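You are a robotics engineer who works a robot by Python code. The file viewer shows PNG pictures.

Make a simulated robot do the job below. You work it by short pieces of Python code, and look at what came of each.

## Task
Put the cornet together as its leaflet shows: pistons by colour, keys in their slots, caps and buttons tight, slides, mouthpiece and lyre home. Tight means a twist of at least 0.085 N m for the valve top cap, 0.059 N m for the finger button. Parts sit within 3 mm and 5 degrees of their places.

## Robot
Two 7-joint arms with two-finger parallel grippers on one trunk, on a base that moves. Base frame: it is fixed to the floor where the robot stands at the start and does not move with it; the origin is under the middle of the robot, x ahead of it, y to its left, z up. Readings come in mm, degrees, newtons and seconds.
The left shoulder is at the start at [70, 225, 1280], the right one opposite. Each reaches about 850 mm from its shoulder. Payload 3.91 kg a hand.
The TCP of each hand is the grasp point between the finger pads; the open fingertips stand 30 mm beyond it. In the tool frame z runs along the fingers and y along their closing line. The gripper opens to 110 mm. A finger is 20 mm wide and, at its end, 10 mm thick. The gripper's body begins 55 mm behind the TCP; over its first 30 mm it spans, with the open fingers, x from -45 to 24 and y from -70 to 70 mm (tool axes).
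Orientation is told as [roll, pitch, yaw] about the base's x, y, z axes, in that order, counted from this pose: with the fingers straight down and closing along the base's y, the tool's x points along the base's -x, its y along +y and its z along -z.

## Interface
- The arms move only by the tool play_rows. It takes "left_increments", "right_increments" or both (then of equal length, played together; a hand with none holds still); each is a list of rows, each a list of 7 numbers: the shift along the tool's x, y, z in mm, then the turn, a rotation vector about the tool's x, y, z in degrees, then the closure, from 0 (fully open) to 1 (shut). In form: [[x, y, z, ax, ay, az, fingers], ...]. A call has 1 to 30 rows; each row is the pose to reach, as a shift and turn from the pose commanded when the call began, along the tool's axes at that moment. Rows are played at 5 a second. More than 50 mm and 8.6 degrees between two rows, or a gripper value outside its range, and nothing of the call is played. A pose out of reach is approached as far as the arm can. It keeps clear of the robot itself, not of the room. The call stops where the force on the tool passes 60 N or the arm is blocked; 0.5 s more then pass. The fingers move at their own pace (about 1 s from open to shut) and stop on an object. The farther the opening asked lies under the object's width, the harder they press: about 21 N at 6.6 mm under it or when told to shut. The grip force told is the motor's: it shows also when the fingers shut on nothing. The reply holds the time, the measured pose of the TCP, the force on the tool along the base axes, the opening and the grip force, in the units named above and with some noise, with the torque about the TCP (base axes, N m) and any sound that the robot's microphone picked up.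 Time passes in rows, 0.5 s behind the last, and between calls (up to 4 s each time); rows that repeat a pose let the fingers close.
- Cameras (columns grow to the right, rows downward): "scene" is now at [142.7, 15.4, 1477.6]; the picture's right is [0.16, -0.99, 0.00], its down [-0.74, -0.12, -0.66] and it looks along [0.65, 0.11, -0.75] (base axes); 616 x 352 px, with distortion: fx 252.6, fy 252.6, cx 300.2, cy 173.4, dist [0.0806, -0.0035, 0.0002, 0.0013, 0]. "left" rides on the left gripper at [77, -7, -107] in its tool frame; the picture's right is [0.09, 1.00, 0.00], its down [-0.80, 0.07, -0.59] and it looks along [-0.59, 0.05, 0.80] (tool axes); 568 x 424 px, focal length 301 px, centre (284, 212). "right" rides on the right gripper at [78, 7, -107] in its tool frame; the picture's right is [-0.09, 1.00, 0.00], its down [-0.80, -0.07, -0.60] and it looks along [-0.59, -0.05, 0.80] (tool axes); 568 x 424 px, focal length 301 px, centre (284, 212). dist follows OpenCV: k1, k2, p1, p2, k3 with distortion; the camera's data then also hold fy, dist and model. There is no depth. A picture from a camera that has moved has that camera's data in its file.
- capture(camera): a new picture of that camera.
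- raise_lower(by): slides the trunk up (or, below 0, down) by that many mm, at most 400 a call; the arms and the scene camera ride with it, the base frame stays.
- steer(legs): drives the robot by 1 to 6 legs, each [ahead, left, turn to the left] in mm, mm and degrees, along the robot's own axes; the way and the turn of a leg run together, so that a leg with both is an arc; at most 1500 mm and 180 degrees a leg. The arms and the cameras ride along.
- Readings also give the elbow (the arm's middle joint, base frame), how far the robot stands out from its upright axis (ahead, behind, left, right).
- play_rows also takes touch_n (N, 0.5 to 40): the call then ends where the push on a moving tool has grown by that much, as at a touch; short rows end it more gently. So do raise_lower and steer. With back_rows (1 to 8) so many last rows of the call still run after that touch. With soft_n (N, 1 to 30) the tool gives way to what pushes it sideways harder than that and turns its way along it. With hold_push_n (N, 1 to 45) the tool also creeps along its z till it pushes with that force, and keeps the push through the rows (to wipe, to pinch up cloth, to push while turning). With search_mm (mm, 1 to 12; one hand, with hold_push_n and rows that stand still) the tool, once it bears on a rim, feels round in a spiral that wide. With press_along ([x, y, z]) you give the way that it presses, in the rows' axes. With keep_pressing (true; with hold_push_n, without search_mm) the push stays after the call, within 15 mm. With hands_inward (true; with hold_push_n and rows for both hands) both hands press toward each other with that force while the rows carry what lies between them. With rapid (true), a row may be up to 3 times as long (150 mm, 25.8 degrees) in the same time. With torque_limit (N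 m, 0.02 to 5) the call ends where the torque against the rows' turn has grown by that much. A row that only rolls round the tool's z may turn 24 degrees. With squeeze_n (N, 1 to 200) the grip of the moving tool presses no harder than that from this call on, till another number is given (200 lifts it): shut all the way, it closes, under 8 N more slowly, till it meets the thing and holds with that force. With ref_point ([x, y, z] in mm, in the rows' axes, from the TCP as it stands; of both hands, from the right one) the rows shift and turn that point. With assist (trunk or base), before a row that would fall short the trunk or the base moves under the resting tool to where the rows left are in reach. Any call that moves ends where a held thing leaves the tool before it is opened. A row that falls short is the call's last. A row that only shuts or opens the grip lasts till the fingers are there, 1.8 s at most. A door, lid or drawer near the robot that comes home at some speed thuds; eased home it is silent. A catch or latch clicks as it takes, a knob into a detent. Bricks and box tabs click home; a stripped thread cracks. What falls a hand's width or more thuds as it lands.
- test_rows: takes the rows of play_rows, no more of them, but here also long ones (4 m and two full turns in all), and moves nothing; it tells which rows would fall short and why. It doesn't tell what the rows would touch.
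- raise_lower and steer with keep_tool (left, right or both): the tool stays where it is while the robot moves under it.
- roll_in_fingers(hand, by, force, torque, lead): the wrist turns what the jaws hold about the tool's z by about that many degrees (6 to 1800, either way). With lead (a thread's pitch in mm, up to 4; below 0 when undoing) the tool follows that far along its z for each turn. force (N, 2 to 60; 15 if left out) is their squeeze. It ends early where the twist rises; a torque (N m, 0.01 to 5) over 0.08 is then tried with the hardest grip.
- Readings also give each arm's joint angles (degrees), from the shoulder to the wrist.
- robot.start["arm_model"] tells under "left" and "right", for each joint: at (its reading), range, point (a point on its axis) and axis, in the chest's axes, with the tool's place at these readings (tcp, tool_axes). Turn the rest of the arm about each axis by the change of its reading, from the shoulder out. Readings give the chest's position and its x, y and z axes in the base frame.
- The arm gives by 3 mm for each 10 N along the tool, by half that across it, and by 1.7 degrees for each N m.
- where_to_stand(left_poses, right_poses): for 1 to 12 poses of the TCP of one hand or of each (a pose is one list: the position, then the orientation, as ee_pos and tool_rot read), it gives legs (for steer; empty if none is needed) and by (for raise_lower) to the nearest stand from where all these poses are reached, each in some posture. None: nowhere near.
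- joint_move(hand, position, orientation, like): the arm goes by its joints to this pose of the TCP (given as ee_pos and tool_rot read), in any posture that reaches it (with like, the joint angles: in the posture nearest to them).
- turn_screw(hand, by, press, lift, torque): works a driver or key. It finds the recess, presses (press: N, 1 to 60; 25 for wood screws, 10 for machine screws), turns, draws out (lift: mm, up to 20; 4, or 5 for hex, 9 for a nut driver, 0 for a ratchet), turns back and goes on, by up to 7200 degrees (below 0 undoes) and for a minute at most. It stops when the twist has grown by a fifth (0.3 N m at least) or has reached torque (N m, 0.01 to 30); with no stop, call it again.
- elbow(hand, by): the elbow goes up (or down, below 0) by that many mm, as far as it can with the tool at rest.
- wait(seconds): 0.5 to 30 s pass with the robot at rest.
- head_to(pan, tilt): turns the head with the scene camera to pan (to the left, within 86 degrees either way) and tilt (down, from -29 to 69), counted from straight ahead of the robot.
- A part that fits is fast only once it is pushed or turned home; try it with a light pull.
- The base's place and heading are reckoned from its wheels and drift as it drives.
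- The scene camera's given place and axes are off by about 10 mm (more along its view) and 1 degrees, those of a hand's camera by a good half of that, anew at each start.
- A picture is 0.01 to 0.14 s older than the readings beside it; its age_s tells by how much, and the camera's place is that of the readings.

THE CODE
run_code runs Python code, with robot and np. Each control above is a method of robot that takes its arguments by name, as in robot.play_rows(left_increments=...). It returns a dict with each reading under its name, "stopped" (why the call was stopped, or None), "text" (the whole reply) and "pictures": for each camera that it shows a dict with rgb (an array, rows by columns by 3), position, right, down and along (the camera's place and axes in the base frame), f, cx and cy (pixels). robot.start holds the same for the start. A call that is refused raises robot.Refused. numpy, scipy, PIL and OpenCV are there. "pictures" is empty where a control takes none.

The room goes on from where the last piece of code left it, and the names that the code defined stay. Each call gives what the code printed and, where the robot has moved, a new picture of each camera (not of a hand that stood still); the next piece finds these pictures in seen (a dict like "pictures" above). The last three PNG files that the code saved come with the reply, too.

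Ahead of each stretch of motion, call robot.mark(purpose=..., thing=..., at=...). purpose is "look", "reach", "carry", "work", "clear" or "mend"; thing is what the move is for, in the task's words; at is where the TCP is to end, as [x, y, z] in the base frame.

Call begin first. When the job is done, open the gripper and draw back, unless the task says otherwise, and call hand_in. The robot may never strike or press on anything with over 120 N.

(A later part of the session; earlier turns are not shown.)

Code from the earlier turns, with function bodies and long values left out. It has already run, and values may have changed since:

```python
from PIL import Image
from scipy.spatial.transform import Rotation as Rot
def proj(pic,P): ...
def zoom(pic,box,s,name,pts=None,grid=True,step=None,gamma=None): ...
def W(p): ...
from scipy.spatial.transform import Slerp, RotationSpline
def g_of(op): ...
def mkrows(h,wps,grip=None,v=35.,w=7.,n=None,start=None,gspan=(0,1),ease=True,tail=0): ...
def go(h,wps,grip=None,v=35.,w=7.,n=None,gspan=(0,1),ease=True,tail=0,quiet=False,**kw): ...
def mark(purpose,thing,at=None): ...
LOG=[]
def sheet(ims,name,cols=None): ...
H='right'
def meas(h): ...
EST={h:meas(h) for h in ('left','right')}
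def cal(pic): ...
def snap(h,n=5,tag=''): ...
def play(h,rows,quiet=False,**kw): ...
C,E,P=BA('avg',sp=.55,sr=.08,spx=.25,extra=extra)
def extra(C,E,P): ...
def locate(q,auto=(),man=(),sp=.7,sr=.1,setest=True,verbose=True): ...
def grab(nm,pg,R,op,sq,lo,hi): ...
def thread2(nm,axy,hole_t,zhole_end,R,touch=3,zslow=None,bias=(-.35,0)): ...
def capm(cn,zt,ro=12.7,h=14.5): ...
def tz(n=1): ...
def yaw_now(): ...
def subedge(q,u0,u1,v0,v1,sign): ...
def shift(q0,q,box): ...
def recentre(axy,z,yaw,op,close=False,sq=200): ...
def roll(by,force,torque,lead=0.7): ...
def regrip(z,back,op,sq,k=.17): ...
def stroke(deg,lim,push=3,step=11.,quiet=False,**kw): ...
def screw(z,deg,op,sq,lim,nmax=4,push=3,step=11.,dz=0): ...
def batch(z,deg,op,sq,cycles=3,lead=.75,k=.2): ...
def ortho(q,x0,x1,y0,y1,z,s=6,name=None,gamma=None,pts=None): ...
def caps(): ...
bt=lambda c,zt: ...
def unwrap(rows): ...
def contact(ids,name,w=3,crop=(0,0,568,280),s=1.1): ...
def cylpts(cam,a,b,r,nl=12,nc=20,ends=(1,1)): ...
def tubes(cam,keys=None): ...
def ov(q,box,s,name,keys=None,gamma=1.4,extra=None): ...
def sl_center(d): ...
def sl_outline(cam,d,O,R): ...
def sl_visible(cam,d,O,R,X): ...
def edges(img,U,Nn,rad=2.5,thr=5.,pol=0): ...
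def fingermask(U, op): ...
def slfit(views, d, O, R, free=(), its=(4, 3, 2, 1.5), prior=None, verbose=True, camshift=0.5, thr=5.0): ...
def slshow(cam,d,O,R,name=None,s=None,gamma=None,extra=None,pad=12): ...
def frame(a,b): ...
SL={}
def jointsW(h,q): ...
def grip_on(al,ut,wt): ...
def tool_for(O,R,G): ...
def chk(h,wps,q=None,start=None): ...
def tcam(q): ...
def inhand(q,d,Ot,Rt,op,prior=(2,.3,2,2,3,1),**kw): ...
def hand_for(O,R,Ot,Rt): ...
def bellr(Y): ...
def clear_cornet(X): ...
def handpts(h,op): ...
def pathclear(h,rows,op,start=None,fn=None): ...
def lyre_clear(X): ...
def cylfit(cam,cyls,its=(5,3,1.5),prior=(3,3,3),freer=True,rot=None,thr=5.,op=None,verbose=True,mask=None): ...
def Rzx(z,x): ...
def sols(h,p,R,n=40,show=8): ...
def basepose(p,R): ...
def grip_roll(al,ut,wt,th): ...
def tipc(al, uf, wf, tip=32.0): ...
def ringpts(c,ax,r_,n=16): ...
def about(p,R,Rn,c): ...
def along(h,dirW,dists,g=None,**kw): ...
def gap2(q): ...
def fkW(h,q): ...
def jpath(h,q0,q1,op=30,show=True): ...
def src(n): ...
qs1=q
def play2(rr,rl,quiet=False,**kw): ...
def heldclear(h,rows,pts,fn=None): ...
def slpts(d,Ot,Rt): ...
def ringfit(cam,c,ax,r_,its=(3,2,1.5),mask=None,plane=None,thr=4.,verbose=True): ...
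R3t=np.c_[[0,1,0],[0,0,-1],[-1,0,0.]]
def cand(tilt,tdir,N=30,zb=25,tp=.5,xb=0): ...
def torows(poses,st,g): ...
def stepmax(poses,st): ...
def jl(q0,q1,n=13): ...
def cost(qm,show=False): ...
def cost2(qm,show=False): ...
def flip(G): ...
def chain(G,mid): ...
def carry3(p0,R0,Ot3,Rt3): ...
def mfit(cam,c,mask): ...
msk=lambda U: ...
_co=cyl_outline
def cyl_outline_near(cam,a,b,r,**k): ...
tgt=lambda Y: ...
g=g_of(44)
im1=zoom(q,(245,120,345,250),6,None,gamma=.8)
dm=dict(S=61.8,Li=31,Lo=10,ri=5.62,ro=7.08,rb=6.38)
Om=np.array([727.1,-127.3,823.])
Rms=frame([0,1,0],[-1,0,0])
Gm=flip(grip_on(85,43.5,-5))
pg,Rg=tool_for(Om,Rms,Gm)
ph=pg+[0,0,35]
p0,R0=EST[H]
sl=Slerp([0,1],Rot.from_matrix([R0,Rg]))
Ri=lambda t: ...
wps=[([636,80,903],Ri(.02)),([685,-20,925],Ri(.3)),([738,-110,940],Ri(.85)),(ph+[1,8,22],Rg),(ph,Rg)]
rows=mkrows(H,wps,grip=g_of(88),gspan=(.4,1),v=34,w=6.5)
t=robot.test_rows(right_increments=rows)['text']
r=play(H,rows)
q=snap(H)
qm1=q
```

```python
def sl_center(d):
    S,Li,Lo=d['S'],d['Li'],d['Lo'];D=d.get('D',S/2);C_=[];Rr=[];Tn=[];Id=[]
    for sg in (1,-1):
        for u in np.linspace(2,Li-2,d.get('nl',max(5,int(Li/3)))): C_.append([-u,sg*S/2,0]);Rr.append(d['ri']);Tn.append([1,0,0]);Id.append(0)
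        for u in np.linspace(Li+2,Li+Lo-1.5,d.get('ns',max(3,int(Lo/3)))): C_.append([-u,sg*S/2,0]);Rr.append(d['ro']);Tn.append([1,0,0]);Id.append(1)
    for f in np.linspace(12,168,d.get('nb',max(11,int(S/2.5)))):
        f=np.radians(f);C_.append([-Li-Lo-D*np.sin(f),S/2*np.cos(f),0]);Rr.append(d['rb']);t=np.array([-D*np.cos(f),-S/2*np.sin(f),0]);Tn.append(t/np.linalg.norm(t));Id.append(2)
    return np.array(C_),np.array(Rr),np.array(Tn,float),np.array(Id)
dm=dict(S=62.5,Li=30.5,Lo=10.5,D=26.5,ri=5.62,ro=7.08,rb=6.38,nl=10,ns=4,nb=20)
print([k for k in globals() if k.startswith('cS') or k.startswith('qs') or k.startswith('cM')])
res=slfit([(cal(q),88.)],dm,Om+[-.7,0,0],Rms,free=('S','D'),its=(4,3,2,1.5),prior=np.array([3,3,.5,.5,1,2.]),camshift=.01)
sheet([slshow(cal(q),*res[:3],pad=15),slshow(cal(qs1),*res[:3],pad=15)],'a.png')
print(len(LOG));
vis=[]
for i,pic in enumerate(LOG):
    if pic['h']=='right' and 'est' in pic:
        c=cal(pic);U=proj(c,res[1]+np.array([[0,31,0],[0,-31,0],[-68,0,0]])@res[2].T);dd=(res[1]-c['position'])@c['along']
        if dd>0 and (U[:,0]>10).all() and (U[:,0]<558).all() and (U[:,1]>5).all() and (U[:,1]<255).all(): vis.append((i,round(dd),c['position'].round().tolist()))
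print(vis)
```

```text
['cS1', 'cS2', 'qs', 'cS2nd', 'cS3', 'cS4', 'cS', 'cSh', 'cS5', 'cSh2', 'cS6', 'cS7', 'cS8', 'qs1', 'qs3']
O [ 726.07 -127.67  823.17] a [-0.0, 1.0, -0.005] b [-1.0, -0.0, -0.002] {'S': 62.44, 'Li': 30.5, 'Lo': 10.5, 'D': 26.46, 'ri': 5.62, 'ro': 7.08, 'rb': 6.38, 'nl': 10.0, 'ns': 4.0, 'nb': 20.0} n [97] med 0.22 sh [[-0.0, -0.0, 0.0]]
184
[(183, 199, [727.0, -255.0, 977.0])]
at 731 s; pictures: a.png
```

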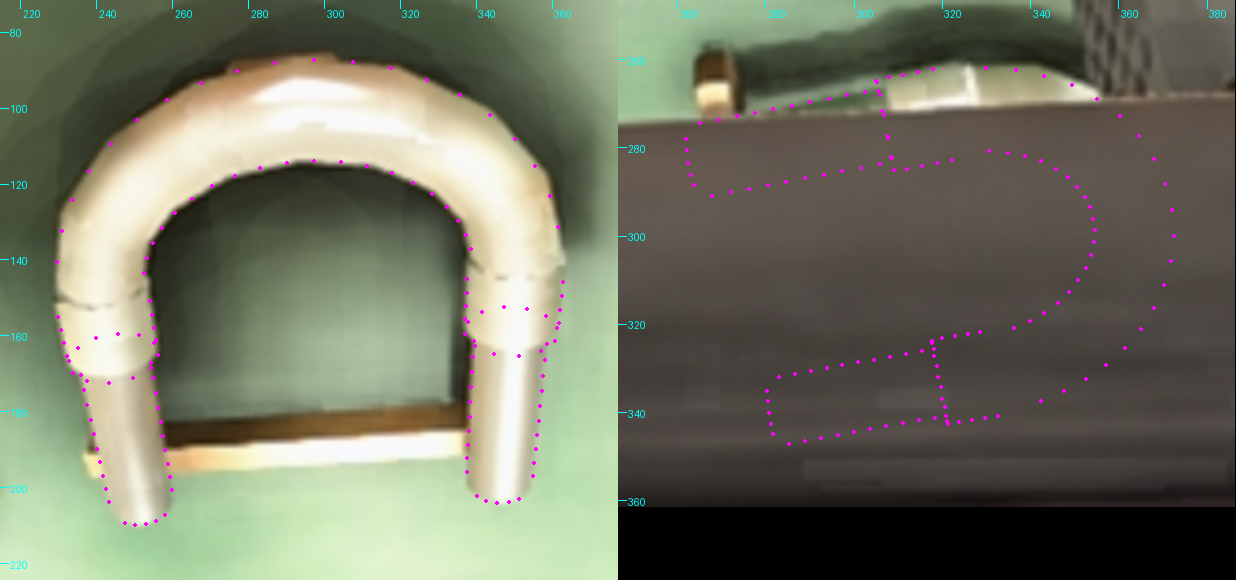

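```python
dm=dict(res[0],Li=31.2,Lo=12.0,D=24.3,nl=10,ns=4,nb=20)
Om=res[1].copy();Om[2]=823.2;Rms=frame([0,1,0],[-1,0,0])
Gm=flip(grip_on(86,44,-5.5))
pg,Rg=tool_for(Om,Rms,Gm)
mark('reach','main tuning slide',pg)
r=go(H,[(pg,Rg)],v=9,touch_n=3)
q=snap(H);qm2=q
p,R=EST[H];Otm=R.T@(Om-p);Rtm=R.T@Rms
res=slfit([(cal(qm1),88.),(cal(q),88.)],dm,Om,Rms,free=('S','D'),its=(3,2,1.5),prior=np.array([3,3,3,.5,1,2.]),camshift=.3)
res2=slfit([(tcam(q),88.)],res[0],Otm,Rtm,its=(4,2.5,1.5),prior=np.array([2,2,2,.3,1,1.]),camshift=.01)
print(Otm)
slshow(tcam(q),res[0],res2[1],res2[2],'a.png')
def carrym(p0,R0,Ot,Rt):
    pa,Ra=hand_for(np.array([704,187,893.3]),R3t,Ot,Rt)
    sl=Slerp([0,1],Rot.from_matrix([R0,Ra]));Ri=lambda t: sl(t).as_matrix()
    return [(p0+[2,0,40],R0),([742,-115,945],Ri(.15)),([690,-25,945],Ri(.62)),([632,70,908],Ri(.97)),(pa-[30,8,-1],Ra),(pa,Ra)]
wps=carrym(p,R,res2[1],res2[2])
rows=mkrows(H,wps,v=32,w=6.5);print(len(rows))
pathclear(H,rows,76);pathclear(H,rows,76,fn=lyre_clear);heldclear(H,rows,slpts(dm,res2[1],res2[2]));heldclear(H,rows,slpts(dm,res2[1],res2[2]),fn=lyre_clear)
print(robot.test_rows(right_increments=rows)['text'])
```

```text
right t=732.6 p=[ 726.2 -173.6  847.4] (meas-pred [ 0.7  0.5 -0.8]) rpy=[-0.1 -4.1 90.1] F=[0.9 0.  0.2] T=[-0.006, 0.021, 0.02] open=88.0 gf=0.1 q=[ 46  64 -65  93 -74 -15  22]
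O [ 726.4  -127.89  823.91] a [0.002, 1.0, -0.009] b [-1.0, 0.002, -0.002] {'S': 61.95, 'Li': 31.2, 'Lo': 12.0, 'D': 23.89, 'ri': 5.62, 'ro': 7.08, 'rb': 6.38, 'nl': 10.0, 'ns': 4.0, 'nb': 20.0} n [92, 99] med 0.23 sh [[-0.2, -0.1, -0.0], [0.2, 0.1, 0.0]]
O [-44.02  -0.44  26.77] a [-0.997, -0.003, 0.082] b [-0.003, 1.0, -0.001] {'S': 61.95, 'Li': 31.2, 'Lo': 12.0, 'D': 23.89, 'ri': 5.62, 'ro': 7.08, 'rb': 6.38, 'nl': 10.0, 'ns': 4.0, 'nb': 20.0} n [101] med 0.23 sh [[0.0, -0.0, -0.0]]
[-44.11   0.14  27.47]
23
{'body': (25.8, 21), 'motor': (52.8, 22), 'cam': (61.0, 22), 'wrist': (34.8, 21), 'fing': (12.1, 0)}
{'body': (34.1, 0), 'motor': (54.3, 0), 'cam': (79.2, 14), 'wrist': (80.0, 0), 'fing': (20.3, 0)}
[19.2, 34.7, 56.8, 81.2, 100.6, 104.3, 102.0, 100.1, 92.1, 80.9, 69.3, 56.8, 42.6, 27.2, 19.2, 30.3, 42.7, 50.2, 50.3, 38.6, 20.4, 9.0, 8.6]
[42.5, 43.0, 45.0, 57.4, 71.6, 76.5, 76.8, 75.6, 73.7, 72.3, 71.9, 73.8, 79.0, 85.0, 92.5, 104.1, 120.2, 140.1, 168.4, 199.5, 213.3, 220.2, 222.1]
every row is in reach
at 733 s; pictures: scene, right, a.png
```

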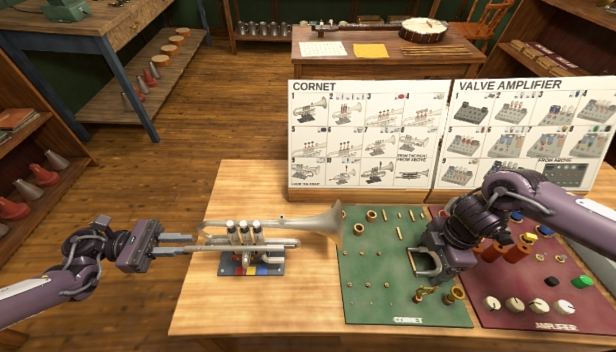

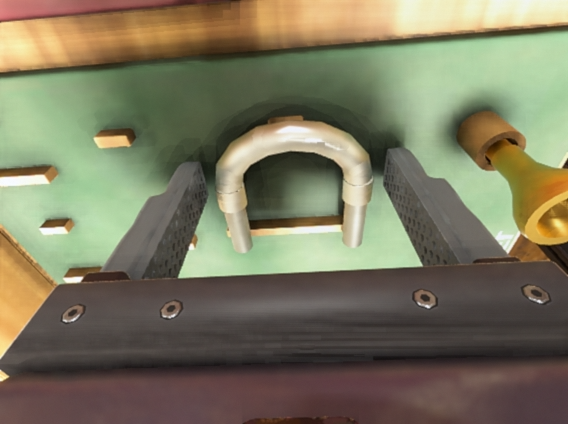

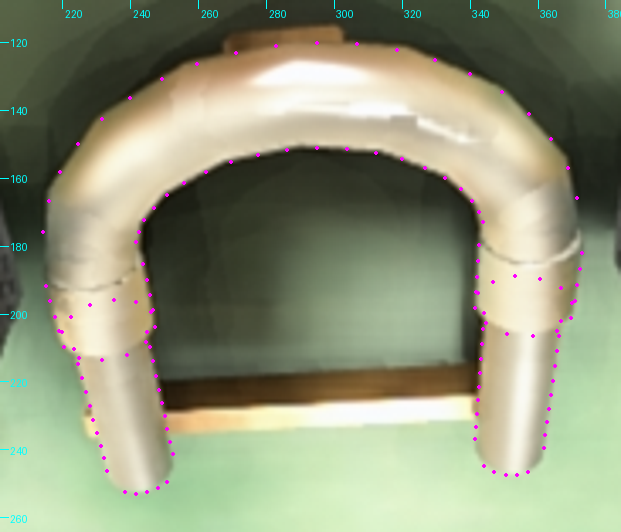

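```python
dm=dict(res[0],S=62.,Li=31.7,Lo=11.5,nl=10,ns=4,nb=20)
Otm,Rtm=res2[1],res2[2]
def carrym(p0,R0,Ot,Rt):
    pa,Ra=hand_for(np.array([704,187,893.3]),R3t,Ot,Rt)
    sl=Slerp([0,1],Rot.from_matrix([R0,Ra]));Ri=lambda t: sl(t).as_matrix()
    return [(p0+[2,0,40],R0),([738,-118,950],Ri(.15)),([672,-30,945],Ri(.65)),([626,60,908],Ri(.97)),(pa-[30,8,-1],Ra),(pa,Ra)]
wps=carrym(p,R,Otm,Rtm)
rows=mkrows(H,wps,v=32,w=6.5);print(len(rows))
pathclear(H,rows[3:],76,fn=lyre_clear);heldclear(H,rows,slpts(dm,Otm,Rtm))
t=robot.test_rows(right_increments=rows)['text'];print(t);assert 'every row' in t
r=play(H,[[0,-.4,0,0,0,0,g_of(82)],[0,-.4,0,0,0,0,1.0]],squeeze_n=6)
assert 73<r['right_opening']<78
q=snap(H,n=3);qgm=q
Otm,Rtm=inhand(q,dm,Otm+[0,.4,0],Rtm,r['right_opening'],prior=(1.5,.5,1.5,.3,1,1))
wps=carrym(*EST[H],Otm,Rtm)
mark('carry','main tuning slide',wps[-1][0])
r=go(H,wps,v=32,w=6.5)
q=snap(H);qm3=q
Otmb,Rtmb=inhand(q,dm,Otm,Rtm,r['right_opening'],prior=(1.5,.5,1.5,2,2,1))
p,R=EST[H];print(p+R@Otmb,R@Rtmb)
X,N=sl_outline(cal(q),dm,p+R@Otmb,R@Rtmb)
ov(q,(205,110,385,280),6,'a.png',keys=['mu','ml'],extra=X,gamma=1.0)
```

```text
24
{'body': (47.7, 8), 'motor': (90.5, 0), 'cam': (87.4, 11), 'wrist': (103.0, 9), 'fing': (31.4, 7)}
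[19.0, 33.9, 56.0, 81.3, 103.1, 109.7, 107.4, 105.2, 101.1, 91.3, 81.4, 70.8, 58.9, 46.0, 36.1, 35.1, 44.5, 53.5, 56.2, 53.9, 37.8, 19.7, 9.1, 8.6]
every row is in reach
right t=734.0 p=[ 726.7 -173.5  847.5] (meas-pred [0.2 0.5 0.3]) rpy=[-0.  -4.2 90.1] F=[-0.1 -0.3 -0.1] T=[-0.008, 0.012, -0.01] open=75.6 gf=5.5 q=[ 47  63 -65  92 -74 -14  22]
O [-43.83  -0.22  26.6 ] a [-0.996, -0.005, 0.085] b [-0.005, 1.0, 0.001] {'S': 62.0, 'Li': 31.7, 'Lo': 11.5, 'D': 23.89, 'ri': 5.62, 'ro': 7.08, 'rb': 6.38, 'nl': 10.0, 'ns': 4.0, 'nb': 20.0} n [87] med 0.24 sh [[0.0, -0.0, -0.0]]
right t=739.9 p=[681.3 142.5 892.4] (meas-pred [ 0.1  2.5 -1.7]) rpy=[-90.    0.3  94.9] F=[ 0.3 -0.5 -0.5] T=[-0.01, 0.002, -0.01] open=75.6 gf=5.0 q=[ -8  19 -70  96  67   7 -78]
O [-44.23  -0.34  26.72] a [-0.997, -0.005, 0.078] b [-0.005, 1.0, 0.0] {'S': 62.0, 'Li': 31.7, 'Lo': 11.5, 'D': 23.89, 'ri': 5.62, 'ro': 7.08, 'rb': 6.38, 'nl': 10.0, 'ns': 4.0, 'nb': 20.0} n [84] med 0.36 sh [[-0.0, -0.0, 0.0]]
[704.15 188.8  892.49] [[-0.01  0.   -1.  ]
 [ 1.   -0.   -0.01]
 [-0.   -1.   -0.  ]]
at 740 s; pictures: scene, right, a.png
```

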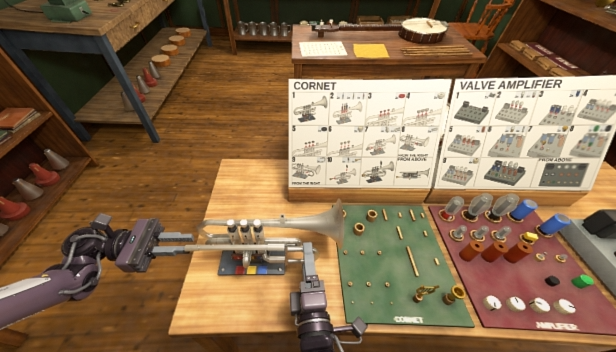

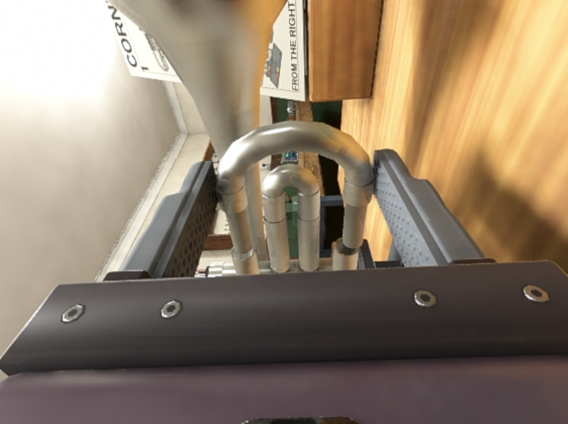

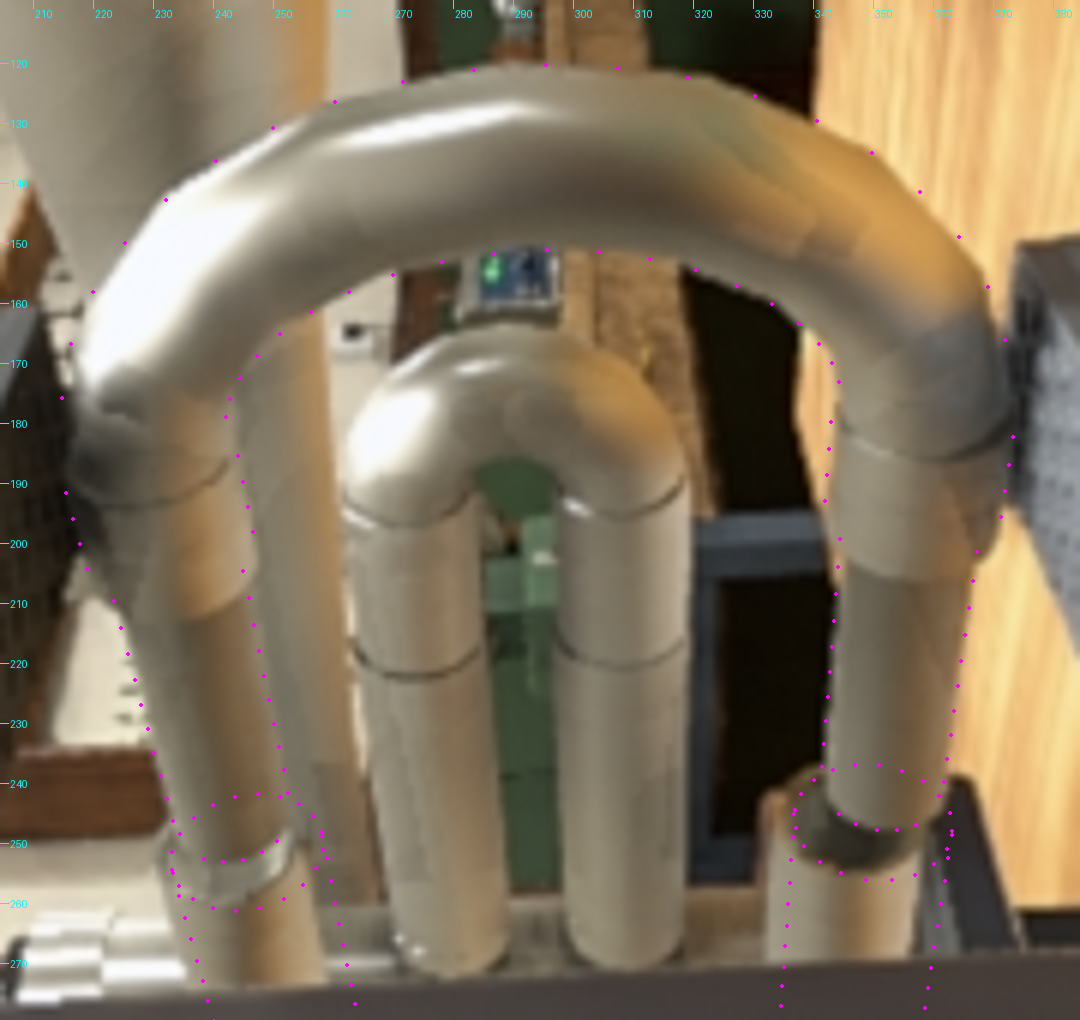

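```python
cam=cal(q)
cyl=[dict(a=[706.5,195.7,z],b=[706.5,230,z],r=7.4,t0=1,t1=16,nl=10) for z in (863.5,925.5)]
cyl_outline=cyl_outline_near
x,Xm=cylfit(cam,cyl,its=(3,1.5,1),prior=(2,2,3),mask=msk,thr=3.)
x2,Xm2=cylfit(cam,cyl,its=(3,1.5,1),prior=(2,2,3),mask=msk,thr=3.,rot=[1e-3,2,1e-3])
cyl_outline=_co
print('tips',p+R@Otmb,p+R@Otm, np.round((R@Rtmb).ravel(),4).tolist())
sheet([zoom(q,(225,232,265,276),14,None,gamma=.8,pts=proj(cam,Xm)),zoom(q,(326,232,366,276),14,None,gamma=.8,pts=proj(cam,Xm))],'b.png')
```

```text
shift [ 0.47 -0.2   0.09] dr 0.02 rot [ 0.  0. -0.] n 49 med 0.23
shift [ 0.49 -0.27  0.13] dr 0.03 rot [ 0.    0.31 -0.  ] n 48 med 0.19
tips [704.15 188.8  892.49] [704.06 188.39 892.38] [-0.0074, 0.0002, -1.0, 1.0, -0.0, -0.0074, -0.0, -1.0, -0.0002]
at 740 s; pictures: b.png
```

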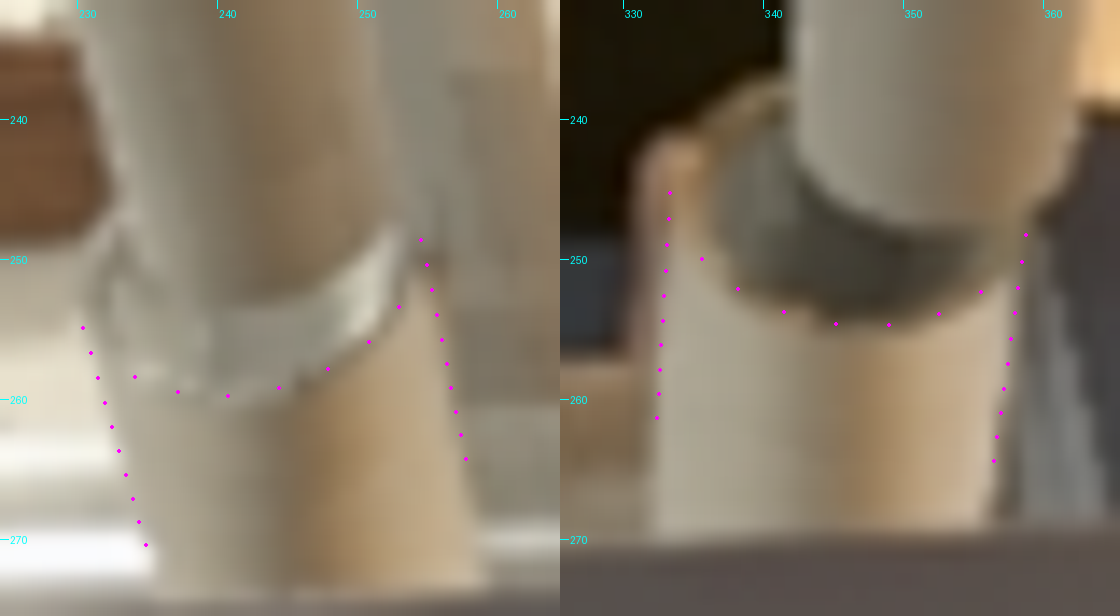

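```python
Rtmc=frame(Rtmb[:,0]*.6+Rtm[:,0]*.4,Rtmb[:,1])
tgt=lambda Y:hand_for(np.array([707.0,Y,894.6]),R3t,Otmb,Rtmc)
poses=[tgt(Y) for Y in (190,191.5,193,194.5,196,197.5,199,201,203)]
rows=torows(poses,EST[H],1.0)
mark('work','main tuning slide (push home)',tgt(227.2)[0])
r=play(H,rows,touch_n=3)
q=snap(H);qm4=q
sheet([zoom(q,(215,200,265,276),10,None,gamma=.8),zoom(q,(326,200,376,276),10,None,gamma=.8)],'b.png')
```

```text
right t=742.3 p=[683.6 150.5 893.3] (meas-pred [-0.4 -6.3 -1.2]) rpy=[-90.    0.5  94.9] F=[ 0.8  0.2 -1.7] T=[-0.074, 0.043, 0.0] open=75.6 gf=5.3 q=[ -7  18 -70  96  67   6 -79]
    stopped in row 9 (right hand): the force on the tool changed by as much as was asked; the commanded pose now lies on the row's line, as far along as the tool got
   STOPPED: stopped in row 9 (right hand): the force on the tool changed by as much as was asked; the commanded pose now lies on the row's line, as far along as the tool got
at 742 s; pictures: scene, right, b.png
```

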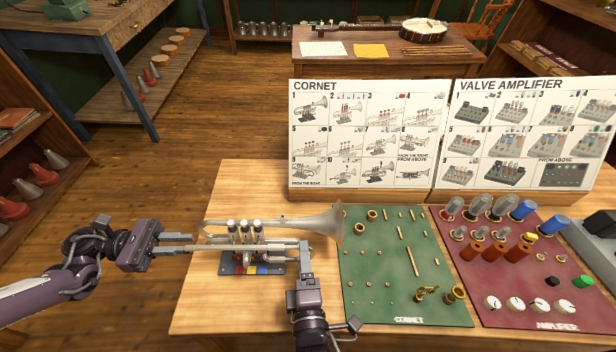

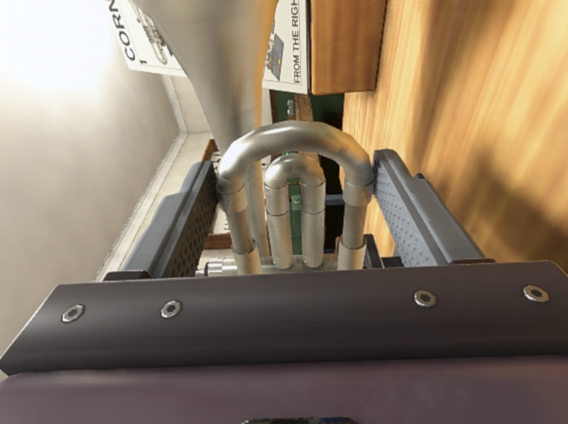

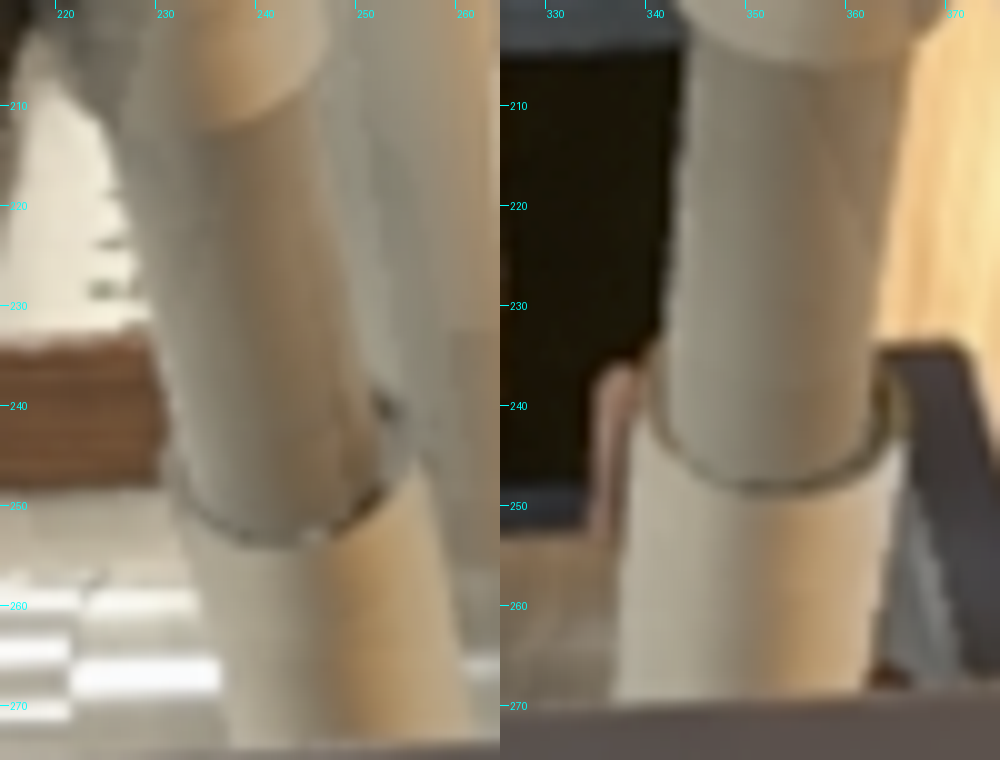

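```python
p0,R0=EST[H]
c=np.array([0,0,-.6])
pts=[p0+c+[0,s,0] for s in (0,1,2.5,4,6,8,10)]
rows=[[float(v) for v in R0.T@(p-p0)]+[0,0,0,1.0] for p in pts]
r=play(H,rows+rows[-1:]*2,touch_n=4,squeeze_n=9)
print(W(r['right_mean force']) if 'right_mean force' in r else '')
q=snap(H);qm5=q
sheet([zoom(q,(215,200,265,276),10,None,gamma=.8),zoom(q,(326,200,376,276),10,None,gamma=.8)],'b.png')
```

```text
right t=744.8 p=[684.8 160.2 894.4] (meas-pred [ 1.2 -0.3  1.7]) rpy=[-89.6   0.9  94.9] F=[ 0.3  0.  -3.2] T=[-0.077, 0.024, 0.01] open=75.3 gf=7.9 q=[ -7  16 -71  95  67   6 -80]
    stopped in row 9 (right hand): the force on the tool changed by as much as was asked; the commanded pose now lies on the row's line, as far along as the tool got
   STOPPED: stopped in row 9 (right hand): the force on the tool changed by as much as was asked; the commanded pose now lies on the row's line, as far along as the tool got
[-0.62 -1.17 -4.1 ]
at 745 s; pictures: scene, right, b.png
```

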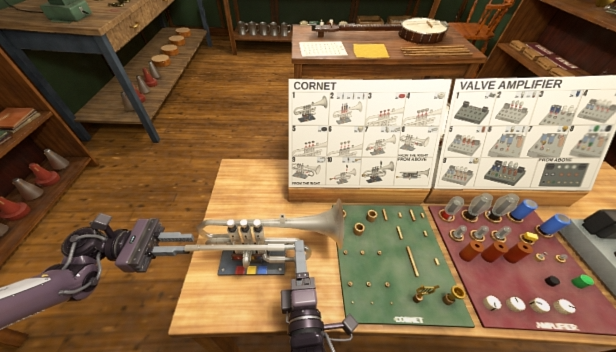

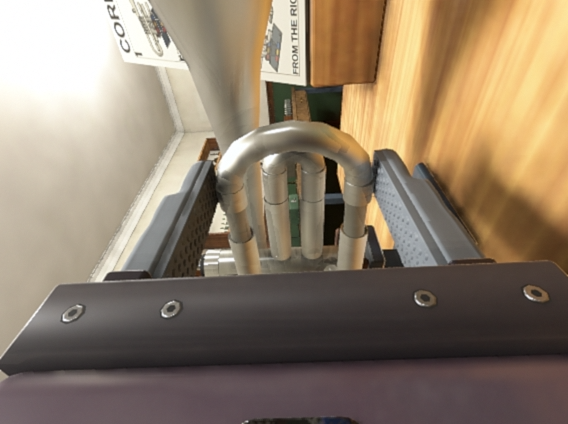

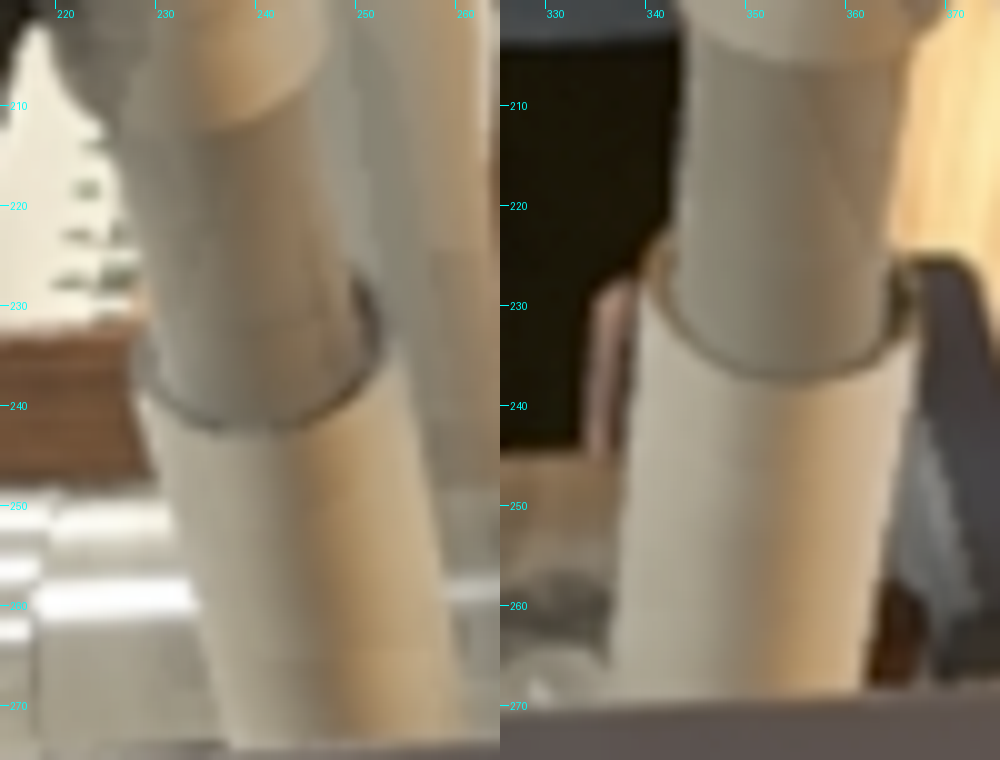

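```python
p0,R0=EST[H]
c=np.array([0,0,-1.1])
pts=[p0+c+[0,s,0] for s in (0.5,3,6,9,12,15,17,18.5,20,21.5,23,24.5)]
rows=[[float(v) for v in R0.T@(p-p0)]+[0,0,0,1.0] for p in pts]
r=play(H,rows,touch_n=8,squeeze_n=14)
q=snap(H);qm6=q
sheet([zoom(q,(205,160,265,246),9,None,gamma=.8),zoom(q,(326,160,386,246),9,None,gamma=.8)],'b.png')
```

```text
right t=747.4 p=[684.4 184.  893.3] (meas-pred [-1.3 -2.8 -0.1]) rpy=[-89.6   0.8  94.8] F=[-0.8 -6.6 -0.4] T=[0.13, -0.012, -0.15] open=75.1 gf=12.9 q=[ -7  11 -71  92  68   7 -81]
at 747 s; pictures: scene, right, b.png
```

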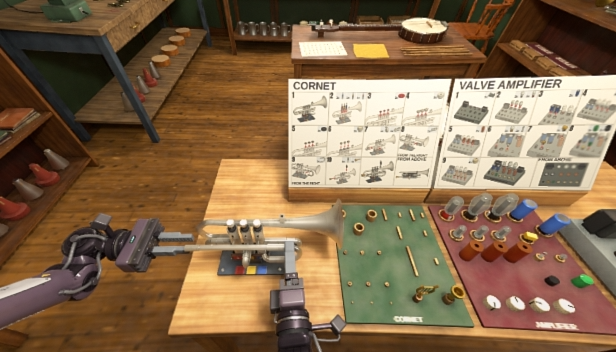

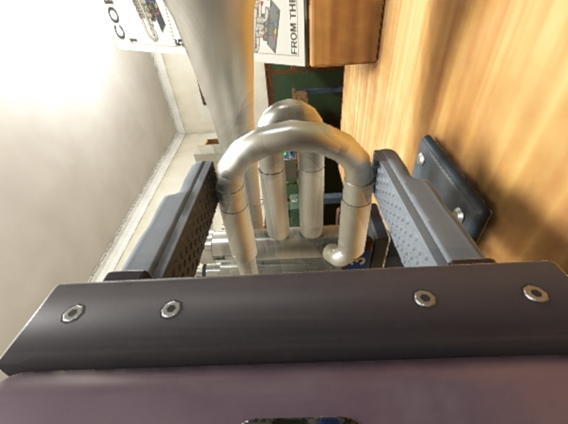

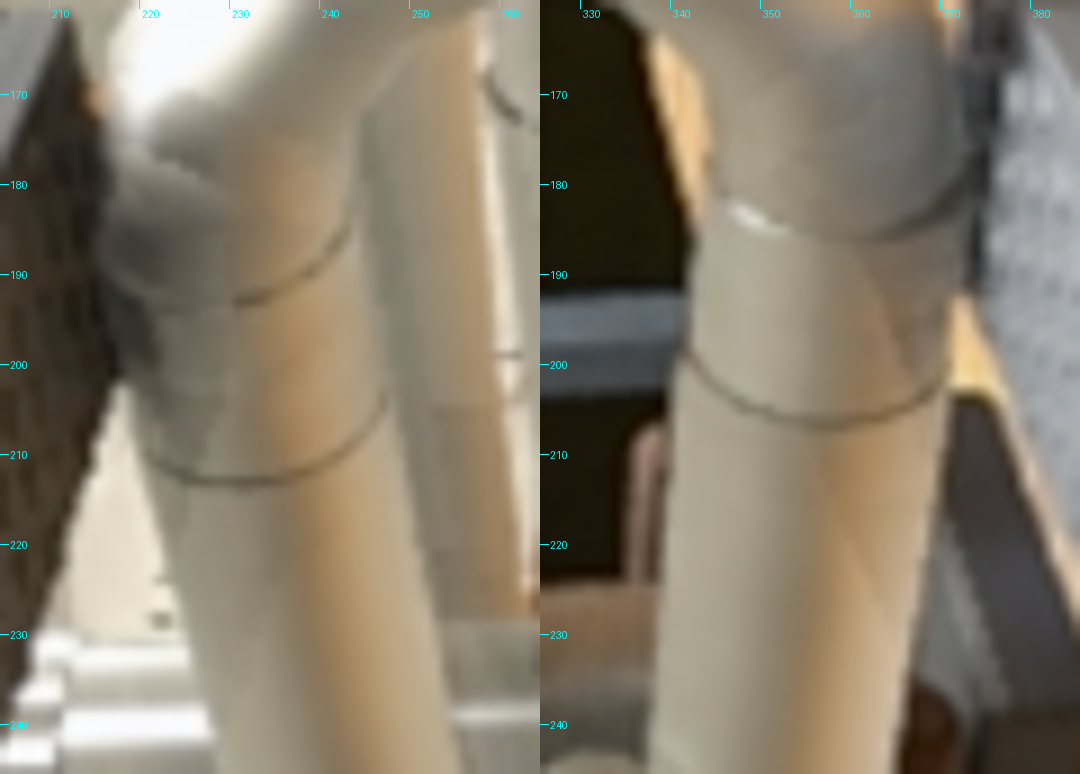

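```python
p0,R0=EST[H]
mark('clear','main tuning slide',p0-55*R0[:,2])
g=g_of(86);d=[float(v) for v in R0.T@np.array([0,-1.8,0])]
r=play(H,[d+[0,0,0,1.0],d+[0,0,0,g]])
assert r['right_opening']>84
EST[H]=meas(H)
r=play(H,[[0,0,-s,0,0,0,g] for s in (5,15,30,45,55)])
q=snap(H);qm7=q
zoom(q,(200,70,400,280),5,'a.png',gamma=.8)
print([(i,p_['h'],p_.get('tag','')) for i,p_ in enumerate(LOG) if p_.get('tag')])
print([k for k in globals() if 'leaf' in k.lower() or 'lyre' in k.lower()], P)
```

```text
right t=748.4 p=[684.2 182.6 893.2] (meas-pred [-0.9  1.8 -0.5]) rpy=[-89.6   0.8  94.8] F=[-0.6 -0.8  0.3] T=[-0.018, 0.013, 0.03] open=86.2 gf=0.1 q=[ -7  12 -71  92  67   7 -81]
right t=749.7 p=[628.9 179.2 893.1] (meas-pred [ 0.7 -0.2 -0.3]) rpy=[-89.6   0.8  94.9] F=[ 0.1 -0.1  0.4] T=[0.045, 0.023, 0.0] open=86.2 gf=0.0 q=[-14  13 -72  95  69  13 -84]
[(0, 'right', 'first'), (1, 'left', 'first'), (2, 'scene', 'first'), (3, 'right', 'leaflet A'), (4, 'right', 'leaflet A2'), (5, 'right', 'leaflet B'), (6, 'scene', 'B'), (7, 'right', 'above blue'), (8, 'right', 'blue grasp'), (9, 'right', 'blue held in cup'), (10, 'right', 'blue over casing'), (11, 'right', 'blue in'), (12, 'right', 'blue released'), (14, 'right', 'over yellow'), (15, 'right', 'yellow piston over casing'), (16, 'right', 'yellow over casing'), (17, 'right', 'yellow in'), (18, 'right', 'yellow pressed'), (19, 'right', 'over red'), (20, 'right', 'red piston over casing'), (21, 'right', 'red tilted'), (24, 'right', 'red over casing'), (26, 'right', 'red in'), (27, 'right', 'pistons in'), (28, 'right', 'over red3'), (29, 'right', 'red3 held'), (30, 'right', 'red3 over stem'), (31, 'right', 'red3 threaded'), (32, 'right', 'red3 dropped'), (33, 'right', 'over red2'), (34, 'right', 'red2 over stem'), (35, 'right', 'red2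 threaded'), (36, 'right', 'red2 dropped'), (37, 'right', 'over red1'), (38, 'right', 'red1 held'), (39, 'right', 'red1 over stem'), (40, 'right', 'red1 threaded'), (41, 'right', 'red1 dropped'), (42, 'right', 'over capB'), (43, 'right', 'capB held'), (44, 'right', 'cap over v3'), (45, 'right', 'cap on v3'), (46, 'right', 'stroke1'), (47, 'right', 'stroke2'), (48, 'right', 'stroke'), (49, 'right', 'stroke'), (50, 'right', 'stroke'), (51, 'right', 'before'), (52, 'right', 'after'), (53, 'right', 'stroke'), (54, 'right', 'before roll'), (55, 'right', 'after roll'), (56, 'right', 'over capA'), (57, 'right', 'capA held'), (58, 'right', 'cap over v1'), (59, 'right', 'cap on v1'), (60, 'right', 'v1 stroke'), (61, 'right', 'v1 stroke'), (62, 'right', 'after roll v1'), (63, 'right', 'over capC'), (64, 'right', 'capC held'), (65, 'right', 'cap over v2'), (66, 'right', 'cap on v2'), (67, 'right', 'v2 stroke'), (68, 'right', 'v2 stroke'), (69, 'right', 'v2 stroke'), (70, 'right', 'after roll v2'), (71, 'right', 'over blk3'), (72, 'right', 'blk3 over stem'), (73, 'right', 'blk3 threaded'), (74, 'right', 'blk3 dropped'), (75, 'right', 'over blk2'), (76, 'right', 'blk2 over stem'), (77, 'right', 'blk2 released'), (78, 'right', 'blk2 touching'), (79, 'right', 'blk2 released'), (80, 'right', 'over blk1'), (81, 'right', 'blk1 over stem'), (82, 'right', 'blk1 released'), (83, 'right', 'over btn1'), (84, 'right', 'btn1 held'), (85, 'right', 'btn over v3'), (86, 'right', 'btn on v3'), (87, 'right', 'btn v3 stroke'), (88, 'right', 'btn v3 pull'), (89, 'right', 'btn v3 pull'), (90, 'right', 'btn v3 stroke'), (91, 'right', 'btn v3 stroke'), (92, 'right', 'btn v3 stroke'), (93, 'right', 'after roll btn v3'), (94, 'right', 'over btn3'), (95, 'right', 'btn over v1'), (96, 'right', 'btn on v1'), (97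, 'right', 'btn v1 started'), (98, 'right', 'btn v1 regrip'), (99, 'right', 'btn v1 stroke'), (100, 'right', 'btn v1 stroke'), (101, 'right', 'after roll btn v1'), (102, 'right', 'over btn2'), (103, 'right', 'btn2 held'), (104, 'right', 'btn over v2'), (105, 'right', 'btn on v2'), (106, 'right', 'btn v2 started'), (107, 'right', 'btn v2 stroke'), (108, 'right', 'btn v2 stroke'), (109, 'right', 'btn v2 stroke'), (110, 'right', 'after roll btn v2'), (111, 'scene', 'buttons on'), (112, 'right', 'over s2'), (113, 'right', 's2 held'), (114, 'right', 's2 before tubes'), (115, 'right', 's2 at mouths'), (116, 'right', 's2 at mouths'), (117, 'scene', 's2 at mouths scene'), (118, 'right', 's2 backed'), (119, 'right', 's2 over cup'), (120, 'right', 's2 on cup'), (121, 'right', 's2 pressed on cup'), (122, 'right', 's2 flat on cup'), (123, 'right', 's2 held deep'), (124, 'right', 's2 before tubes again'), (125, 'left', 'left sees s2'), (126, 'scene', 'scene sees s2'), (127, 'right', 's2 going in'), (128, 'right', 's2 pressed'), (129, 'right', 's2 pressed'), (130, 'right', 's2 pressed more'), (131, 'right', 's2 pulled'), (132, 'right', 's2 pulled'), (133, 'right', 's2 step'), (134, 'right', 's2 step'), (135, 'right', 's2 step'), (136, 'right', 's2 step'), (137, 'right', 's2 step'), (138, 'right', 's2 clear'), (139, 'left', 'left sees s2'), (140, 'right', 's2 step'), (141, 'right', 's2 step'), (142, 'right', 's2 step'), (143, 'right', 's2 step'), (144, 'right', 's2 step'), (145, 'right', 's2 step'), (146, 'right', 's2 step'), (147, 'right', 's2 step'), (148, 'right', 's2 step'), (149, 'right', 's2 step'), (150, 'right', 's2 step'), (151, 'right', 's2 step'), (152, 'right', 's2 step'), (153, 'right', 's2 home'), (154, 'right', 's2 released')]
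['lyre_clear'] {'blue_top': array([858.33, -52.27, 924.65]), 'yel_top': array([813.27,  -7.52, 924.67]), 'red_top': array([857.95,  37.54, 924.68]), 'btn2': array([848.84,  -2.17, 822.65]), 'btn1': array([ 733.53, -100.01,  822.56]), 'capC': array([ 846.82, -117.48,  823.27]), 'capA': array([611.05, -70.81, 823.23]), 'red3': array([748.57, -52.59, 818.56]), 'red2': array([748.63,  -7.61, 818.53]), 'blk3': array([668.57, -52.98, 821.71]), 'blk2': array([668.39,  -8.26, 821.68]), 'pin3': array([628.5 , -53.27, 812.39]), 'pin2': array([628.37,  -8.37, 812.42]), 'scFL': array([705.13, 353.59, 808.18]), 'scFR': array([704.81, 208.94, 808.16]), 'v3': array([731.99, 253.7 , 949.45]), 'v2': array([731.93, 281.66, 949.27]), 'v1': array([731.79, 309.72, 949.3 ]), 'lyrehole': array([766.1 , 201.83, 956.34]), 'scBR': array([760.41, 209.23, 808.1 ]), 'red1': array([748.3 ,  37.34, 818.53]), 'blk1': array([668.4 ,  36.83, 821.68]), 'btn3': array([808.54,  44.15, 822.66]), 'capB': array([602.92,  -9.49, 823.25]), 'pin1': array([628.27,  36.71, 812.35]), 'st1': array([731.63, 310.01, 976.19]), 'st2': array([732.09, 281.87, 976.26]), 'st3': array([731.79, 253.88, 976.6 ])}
at 750 s; pictures: scene, right, a.png
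```

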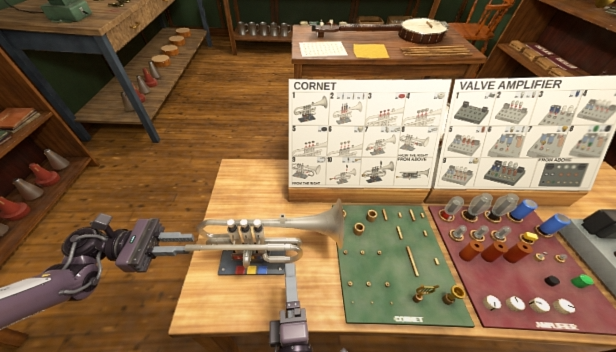

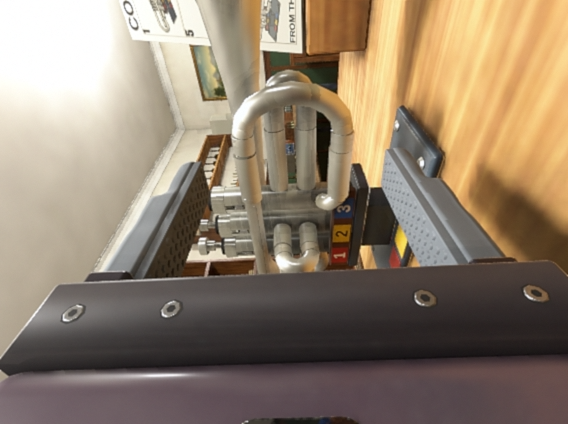

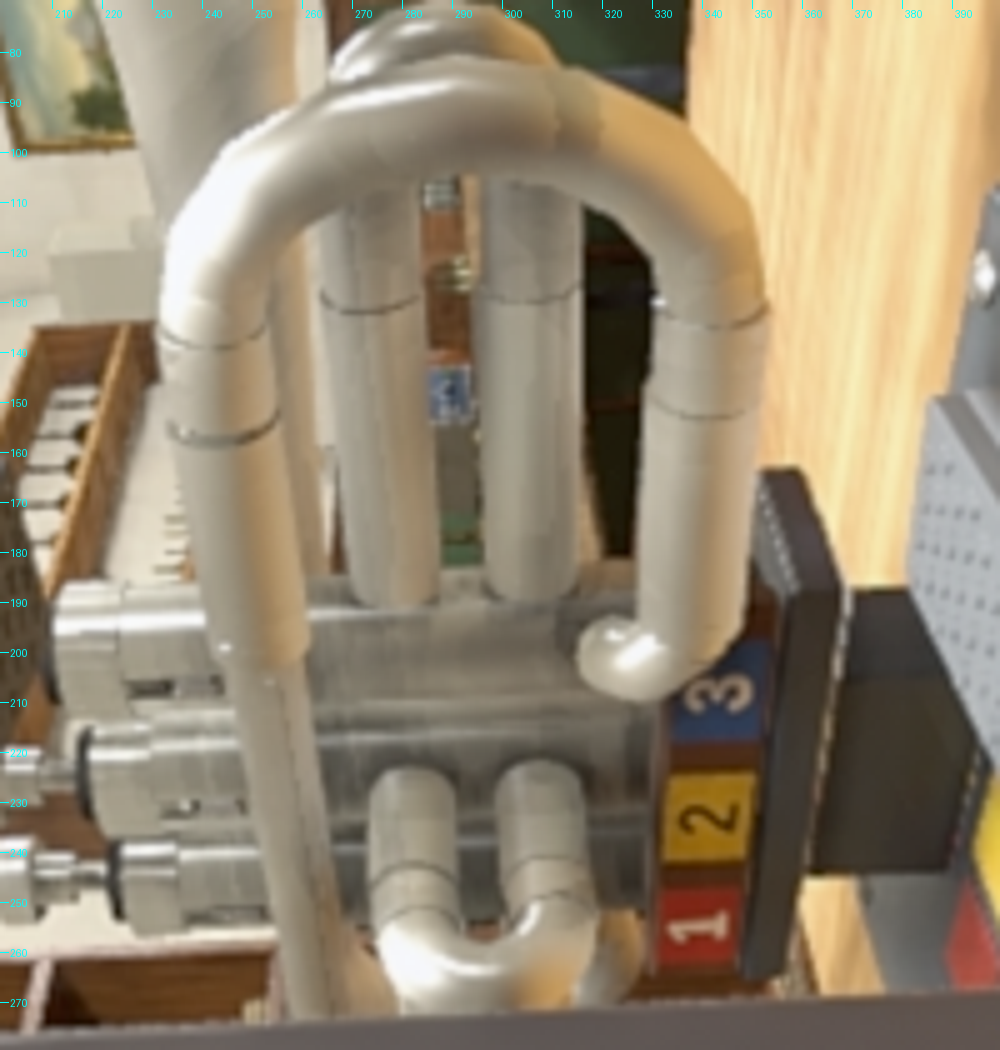

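```python
sheet([Image.fromarray(LOG[i]['rgb']) for i in (3,4,5)],'a.png')
out=[]
for i,pic in enumerate(LOG):
    if pic['h']=='scene': continue
    c=cal(pic);X=np.array([[638.8,-112.7,831],[638.8,-112.7,898],[638.8,-130,880],[638.8,-95,880]]);U=proj(c,X);dd=(X[1]-c['position'])@c['along']
    if dd>0 and (U[:,0]>3).all() and (U[:,0]<565).all() and (U[:,1]>0).all() and (U[:,1]<262).all(): out.append((i,round(dd),c['position'].round().astype(int).tolist()))
print(out)
```

```text
[(0, 286, [590, 104, 1204]), (7, 260, [858, 25, 1106]), (56, 72, [663, -125, 968]), (57, 54, [662, -124, 947]), (159, 461, [659, 382, 1001]), (161, 416, [673, 328, 1001]), (163, 416, [673, 328, 1001]), (164, 584, [739, 555, 966]), (165, 558, [742, 523, 967]), (166, 555, [740, 519, 968]), (167, 541, [741, 502, 968]), (168, 533, [742, 493, 969]), (169, 531, [741, 492, 969]), (170, 531, [741, 492, 968]), (171, 536, [741, 498, 969]), (172, 530, [741, 491, 969]), (173, 532, [741, 494, 969]), (174, 577, [740, 548, 969])]
at 750 s; pictures: a.png
```

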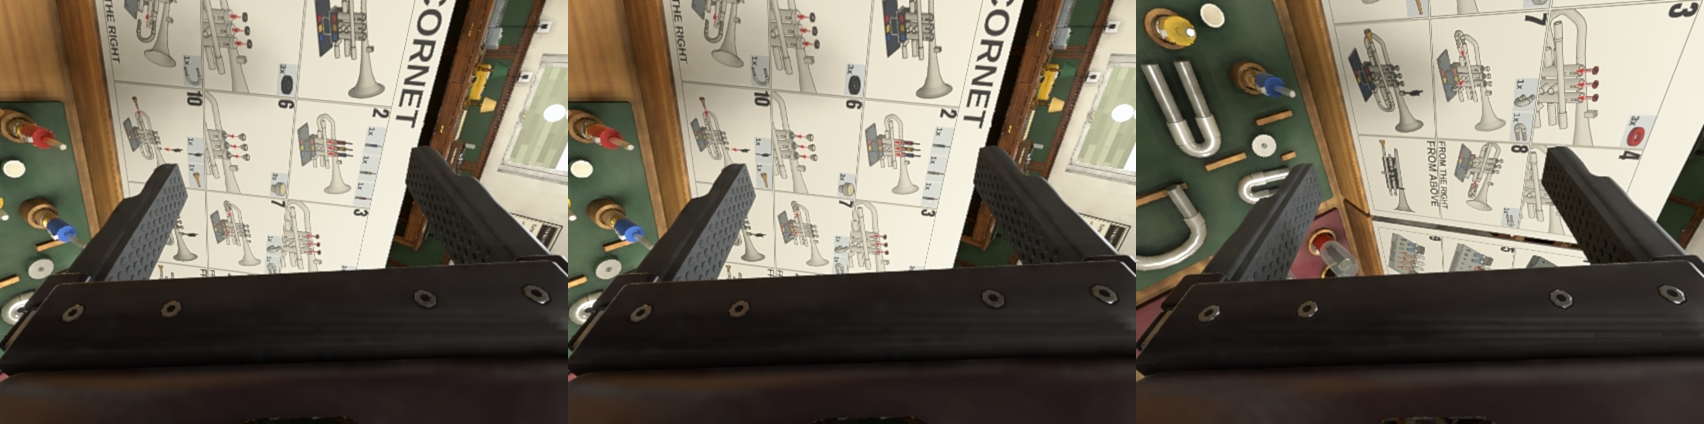

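```python
a=zoom(LOG[3],(115,85,210,180),7,None,grid=False).rotate(90)
b=zoom(LOG[5],(205,25,300,225),6,None,grid=False).rotate(90,expand=True)
sheet([a,b],'a.png')
def crop3(pic,X,pad,s,gamma=None):
    U=proj(cal(pic),np.array(X,float));lo=np.maximum(U.min(0)-pad,0);hi=np.minimum(U.max(0)+pad,[pic['rgb'].shape[1],pic['rgb'].shape[0]])
    return zoom(pic,(lo[0],lo[1],hi[0],hi[1]),min(s,600/max(hi-lo)),None,gamma=gamma)
XL=[[638.8,-112.7,825],[638.8,-112.7,900],[638.8,-132,880],[638.8,-93,880]]
sheet([crop3(LOG[i],XL,15,8) for i in (0,56,57,161)],'b.png')
```

```text
at 750 s; pictures: none, as the robot has not moved
```

```python
a=zoom(LOG[3],(115,85,210,180),6,None,grid=False).rotate(90)
b=zoom(LOG[5],(205,25,300,225),6,None,grid=False).rotate(90,expand=True)
a.save('a.png');b.save('b.png')
sheet([crop3(LOG[i],XL,15,8) for i in (0,56,57,161)],'c.png',cols=2)
```

```text
at 750 s; pictures: a.png, b.png, c.png
```

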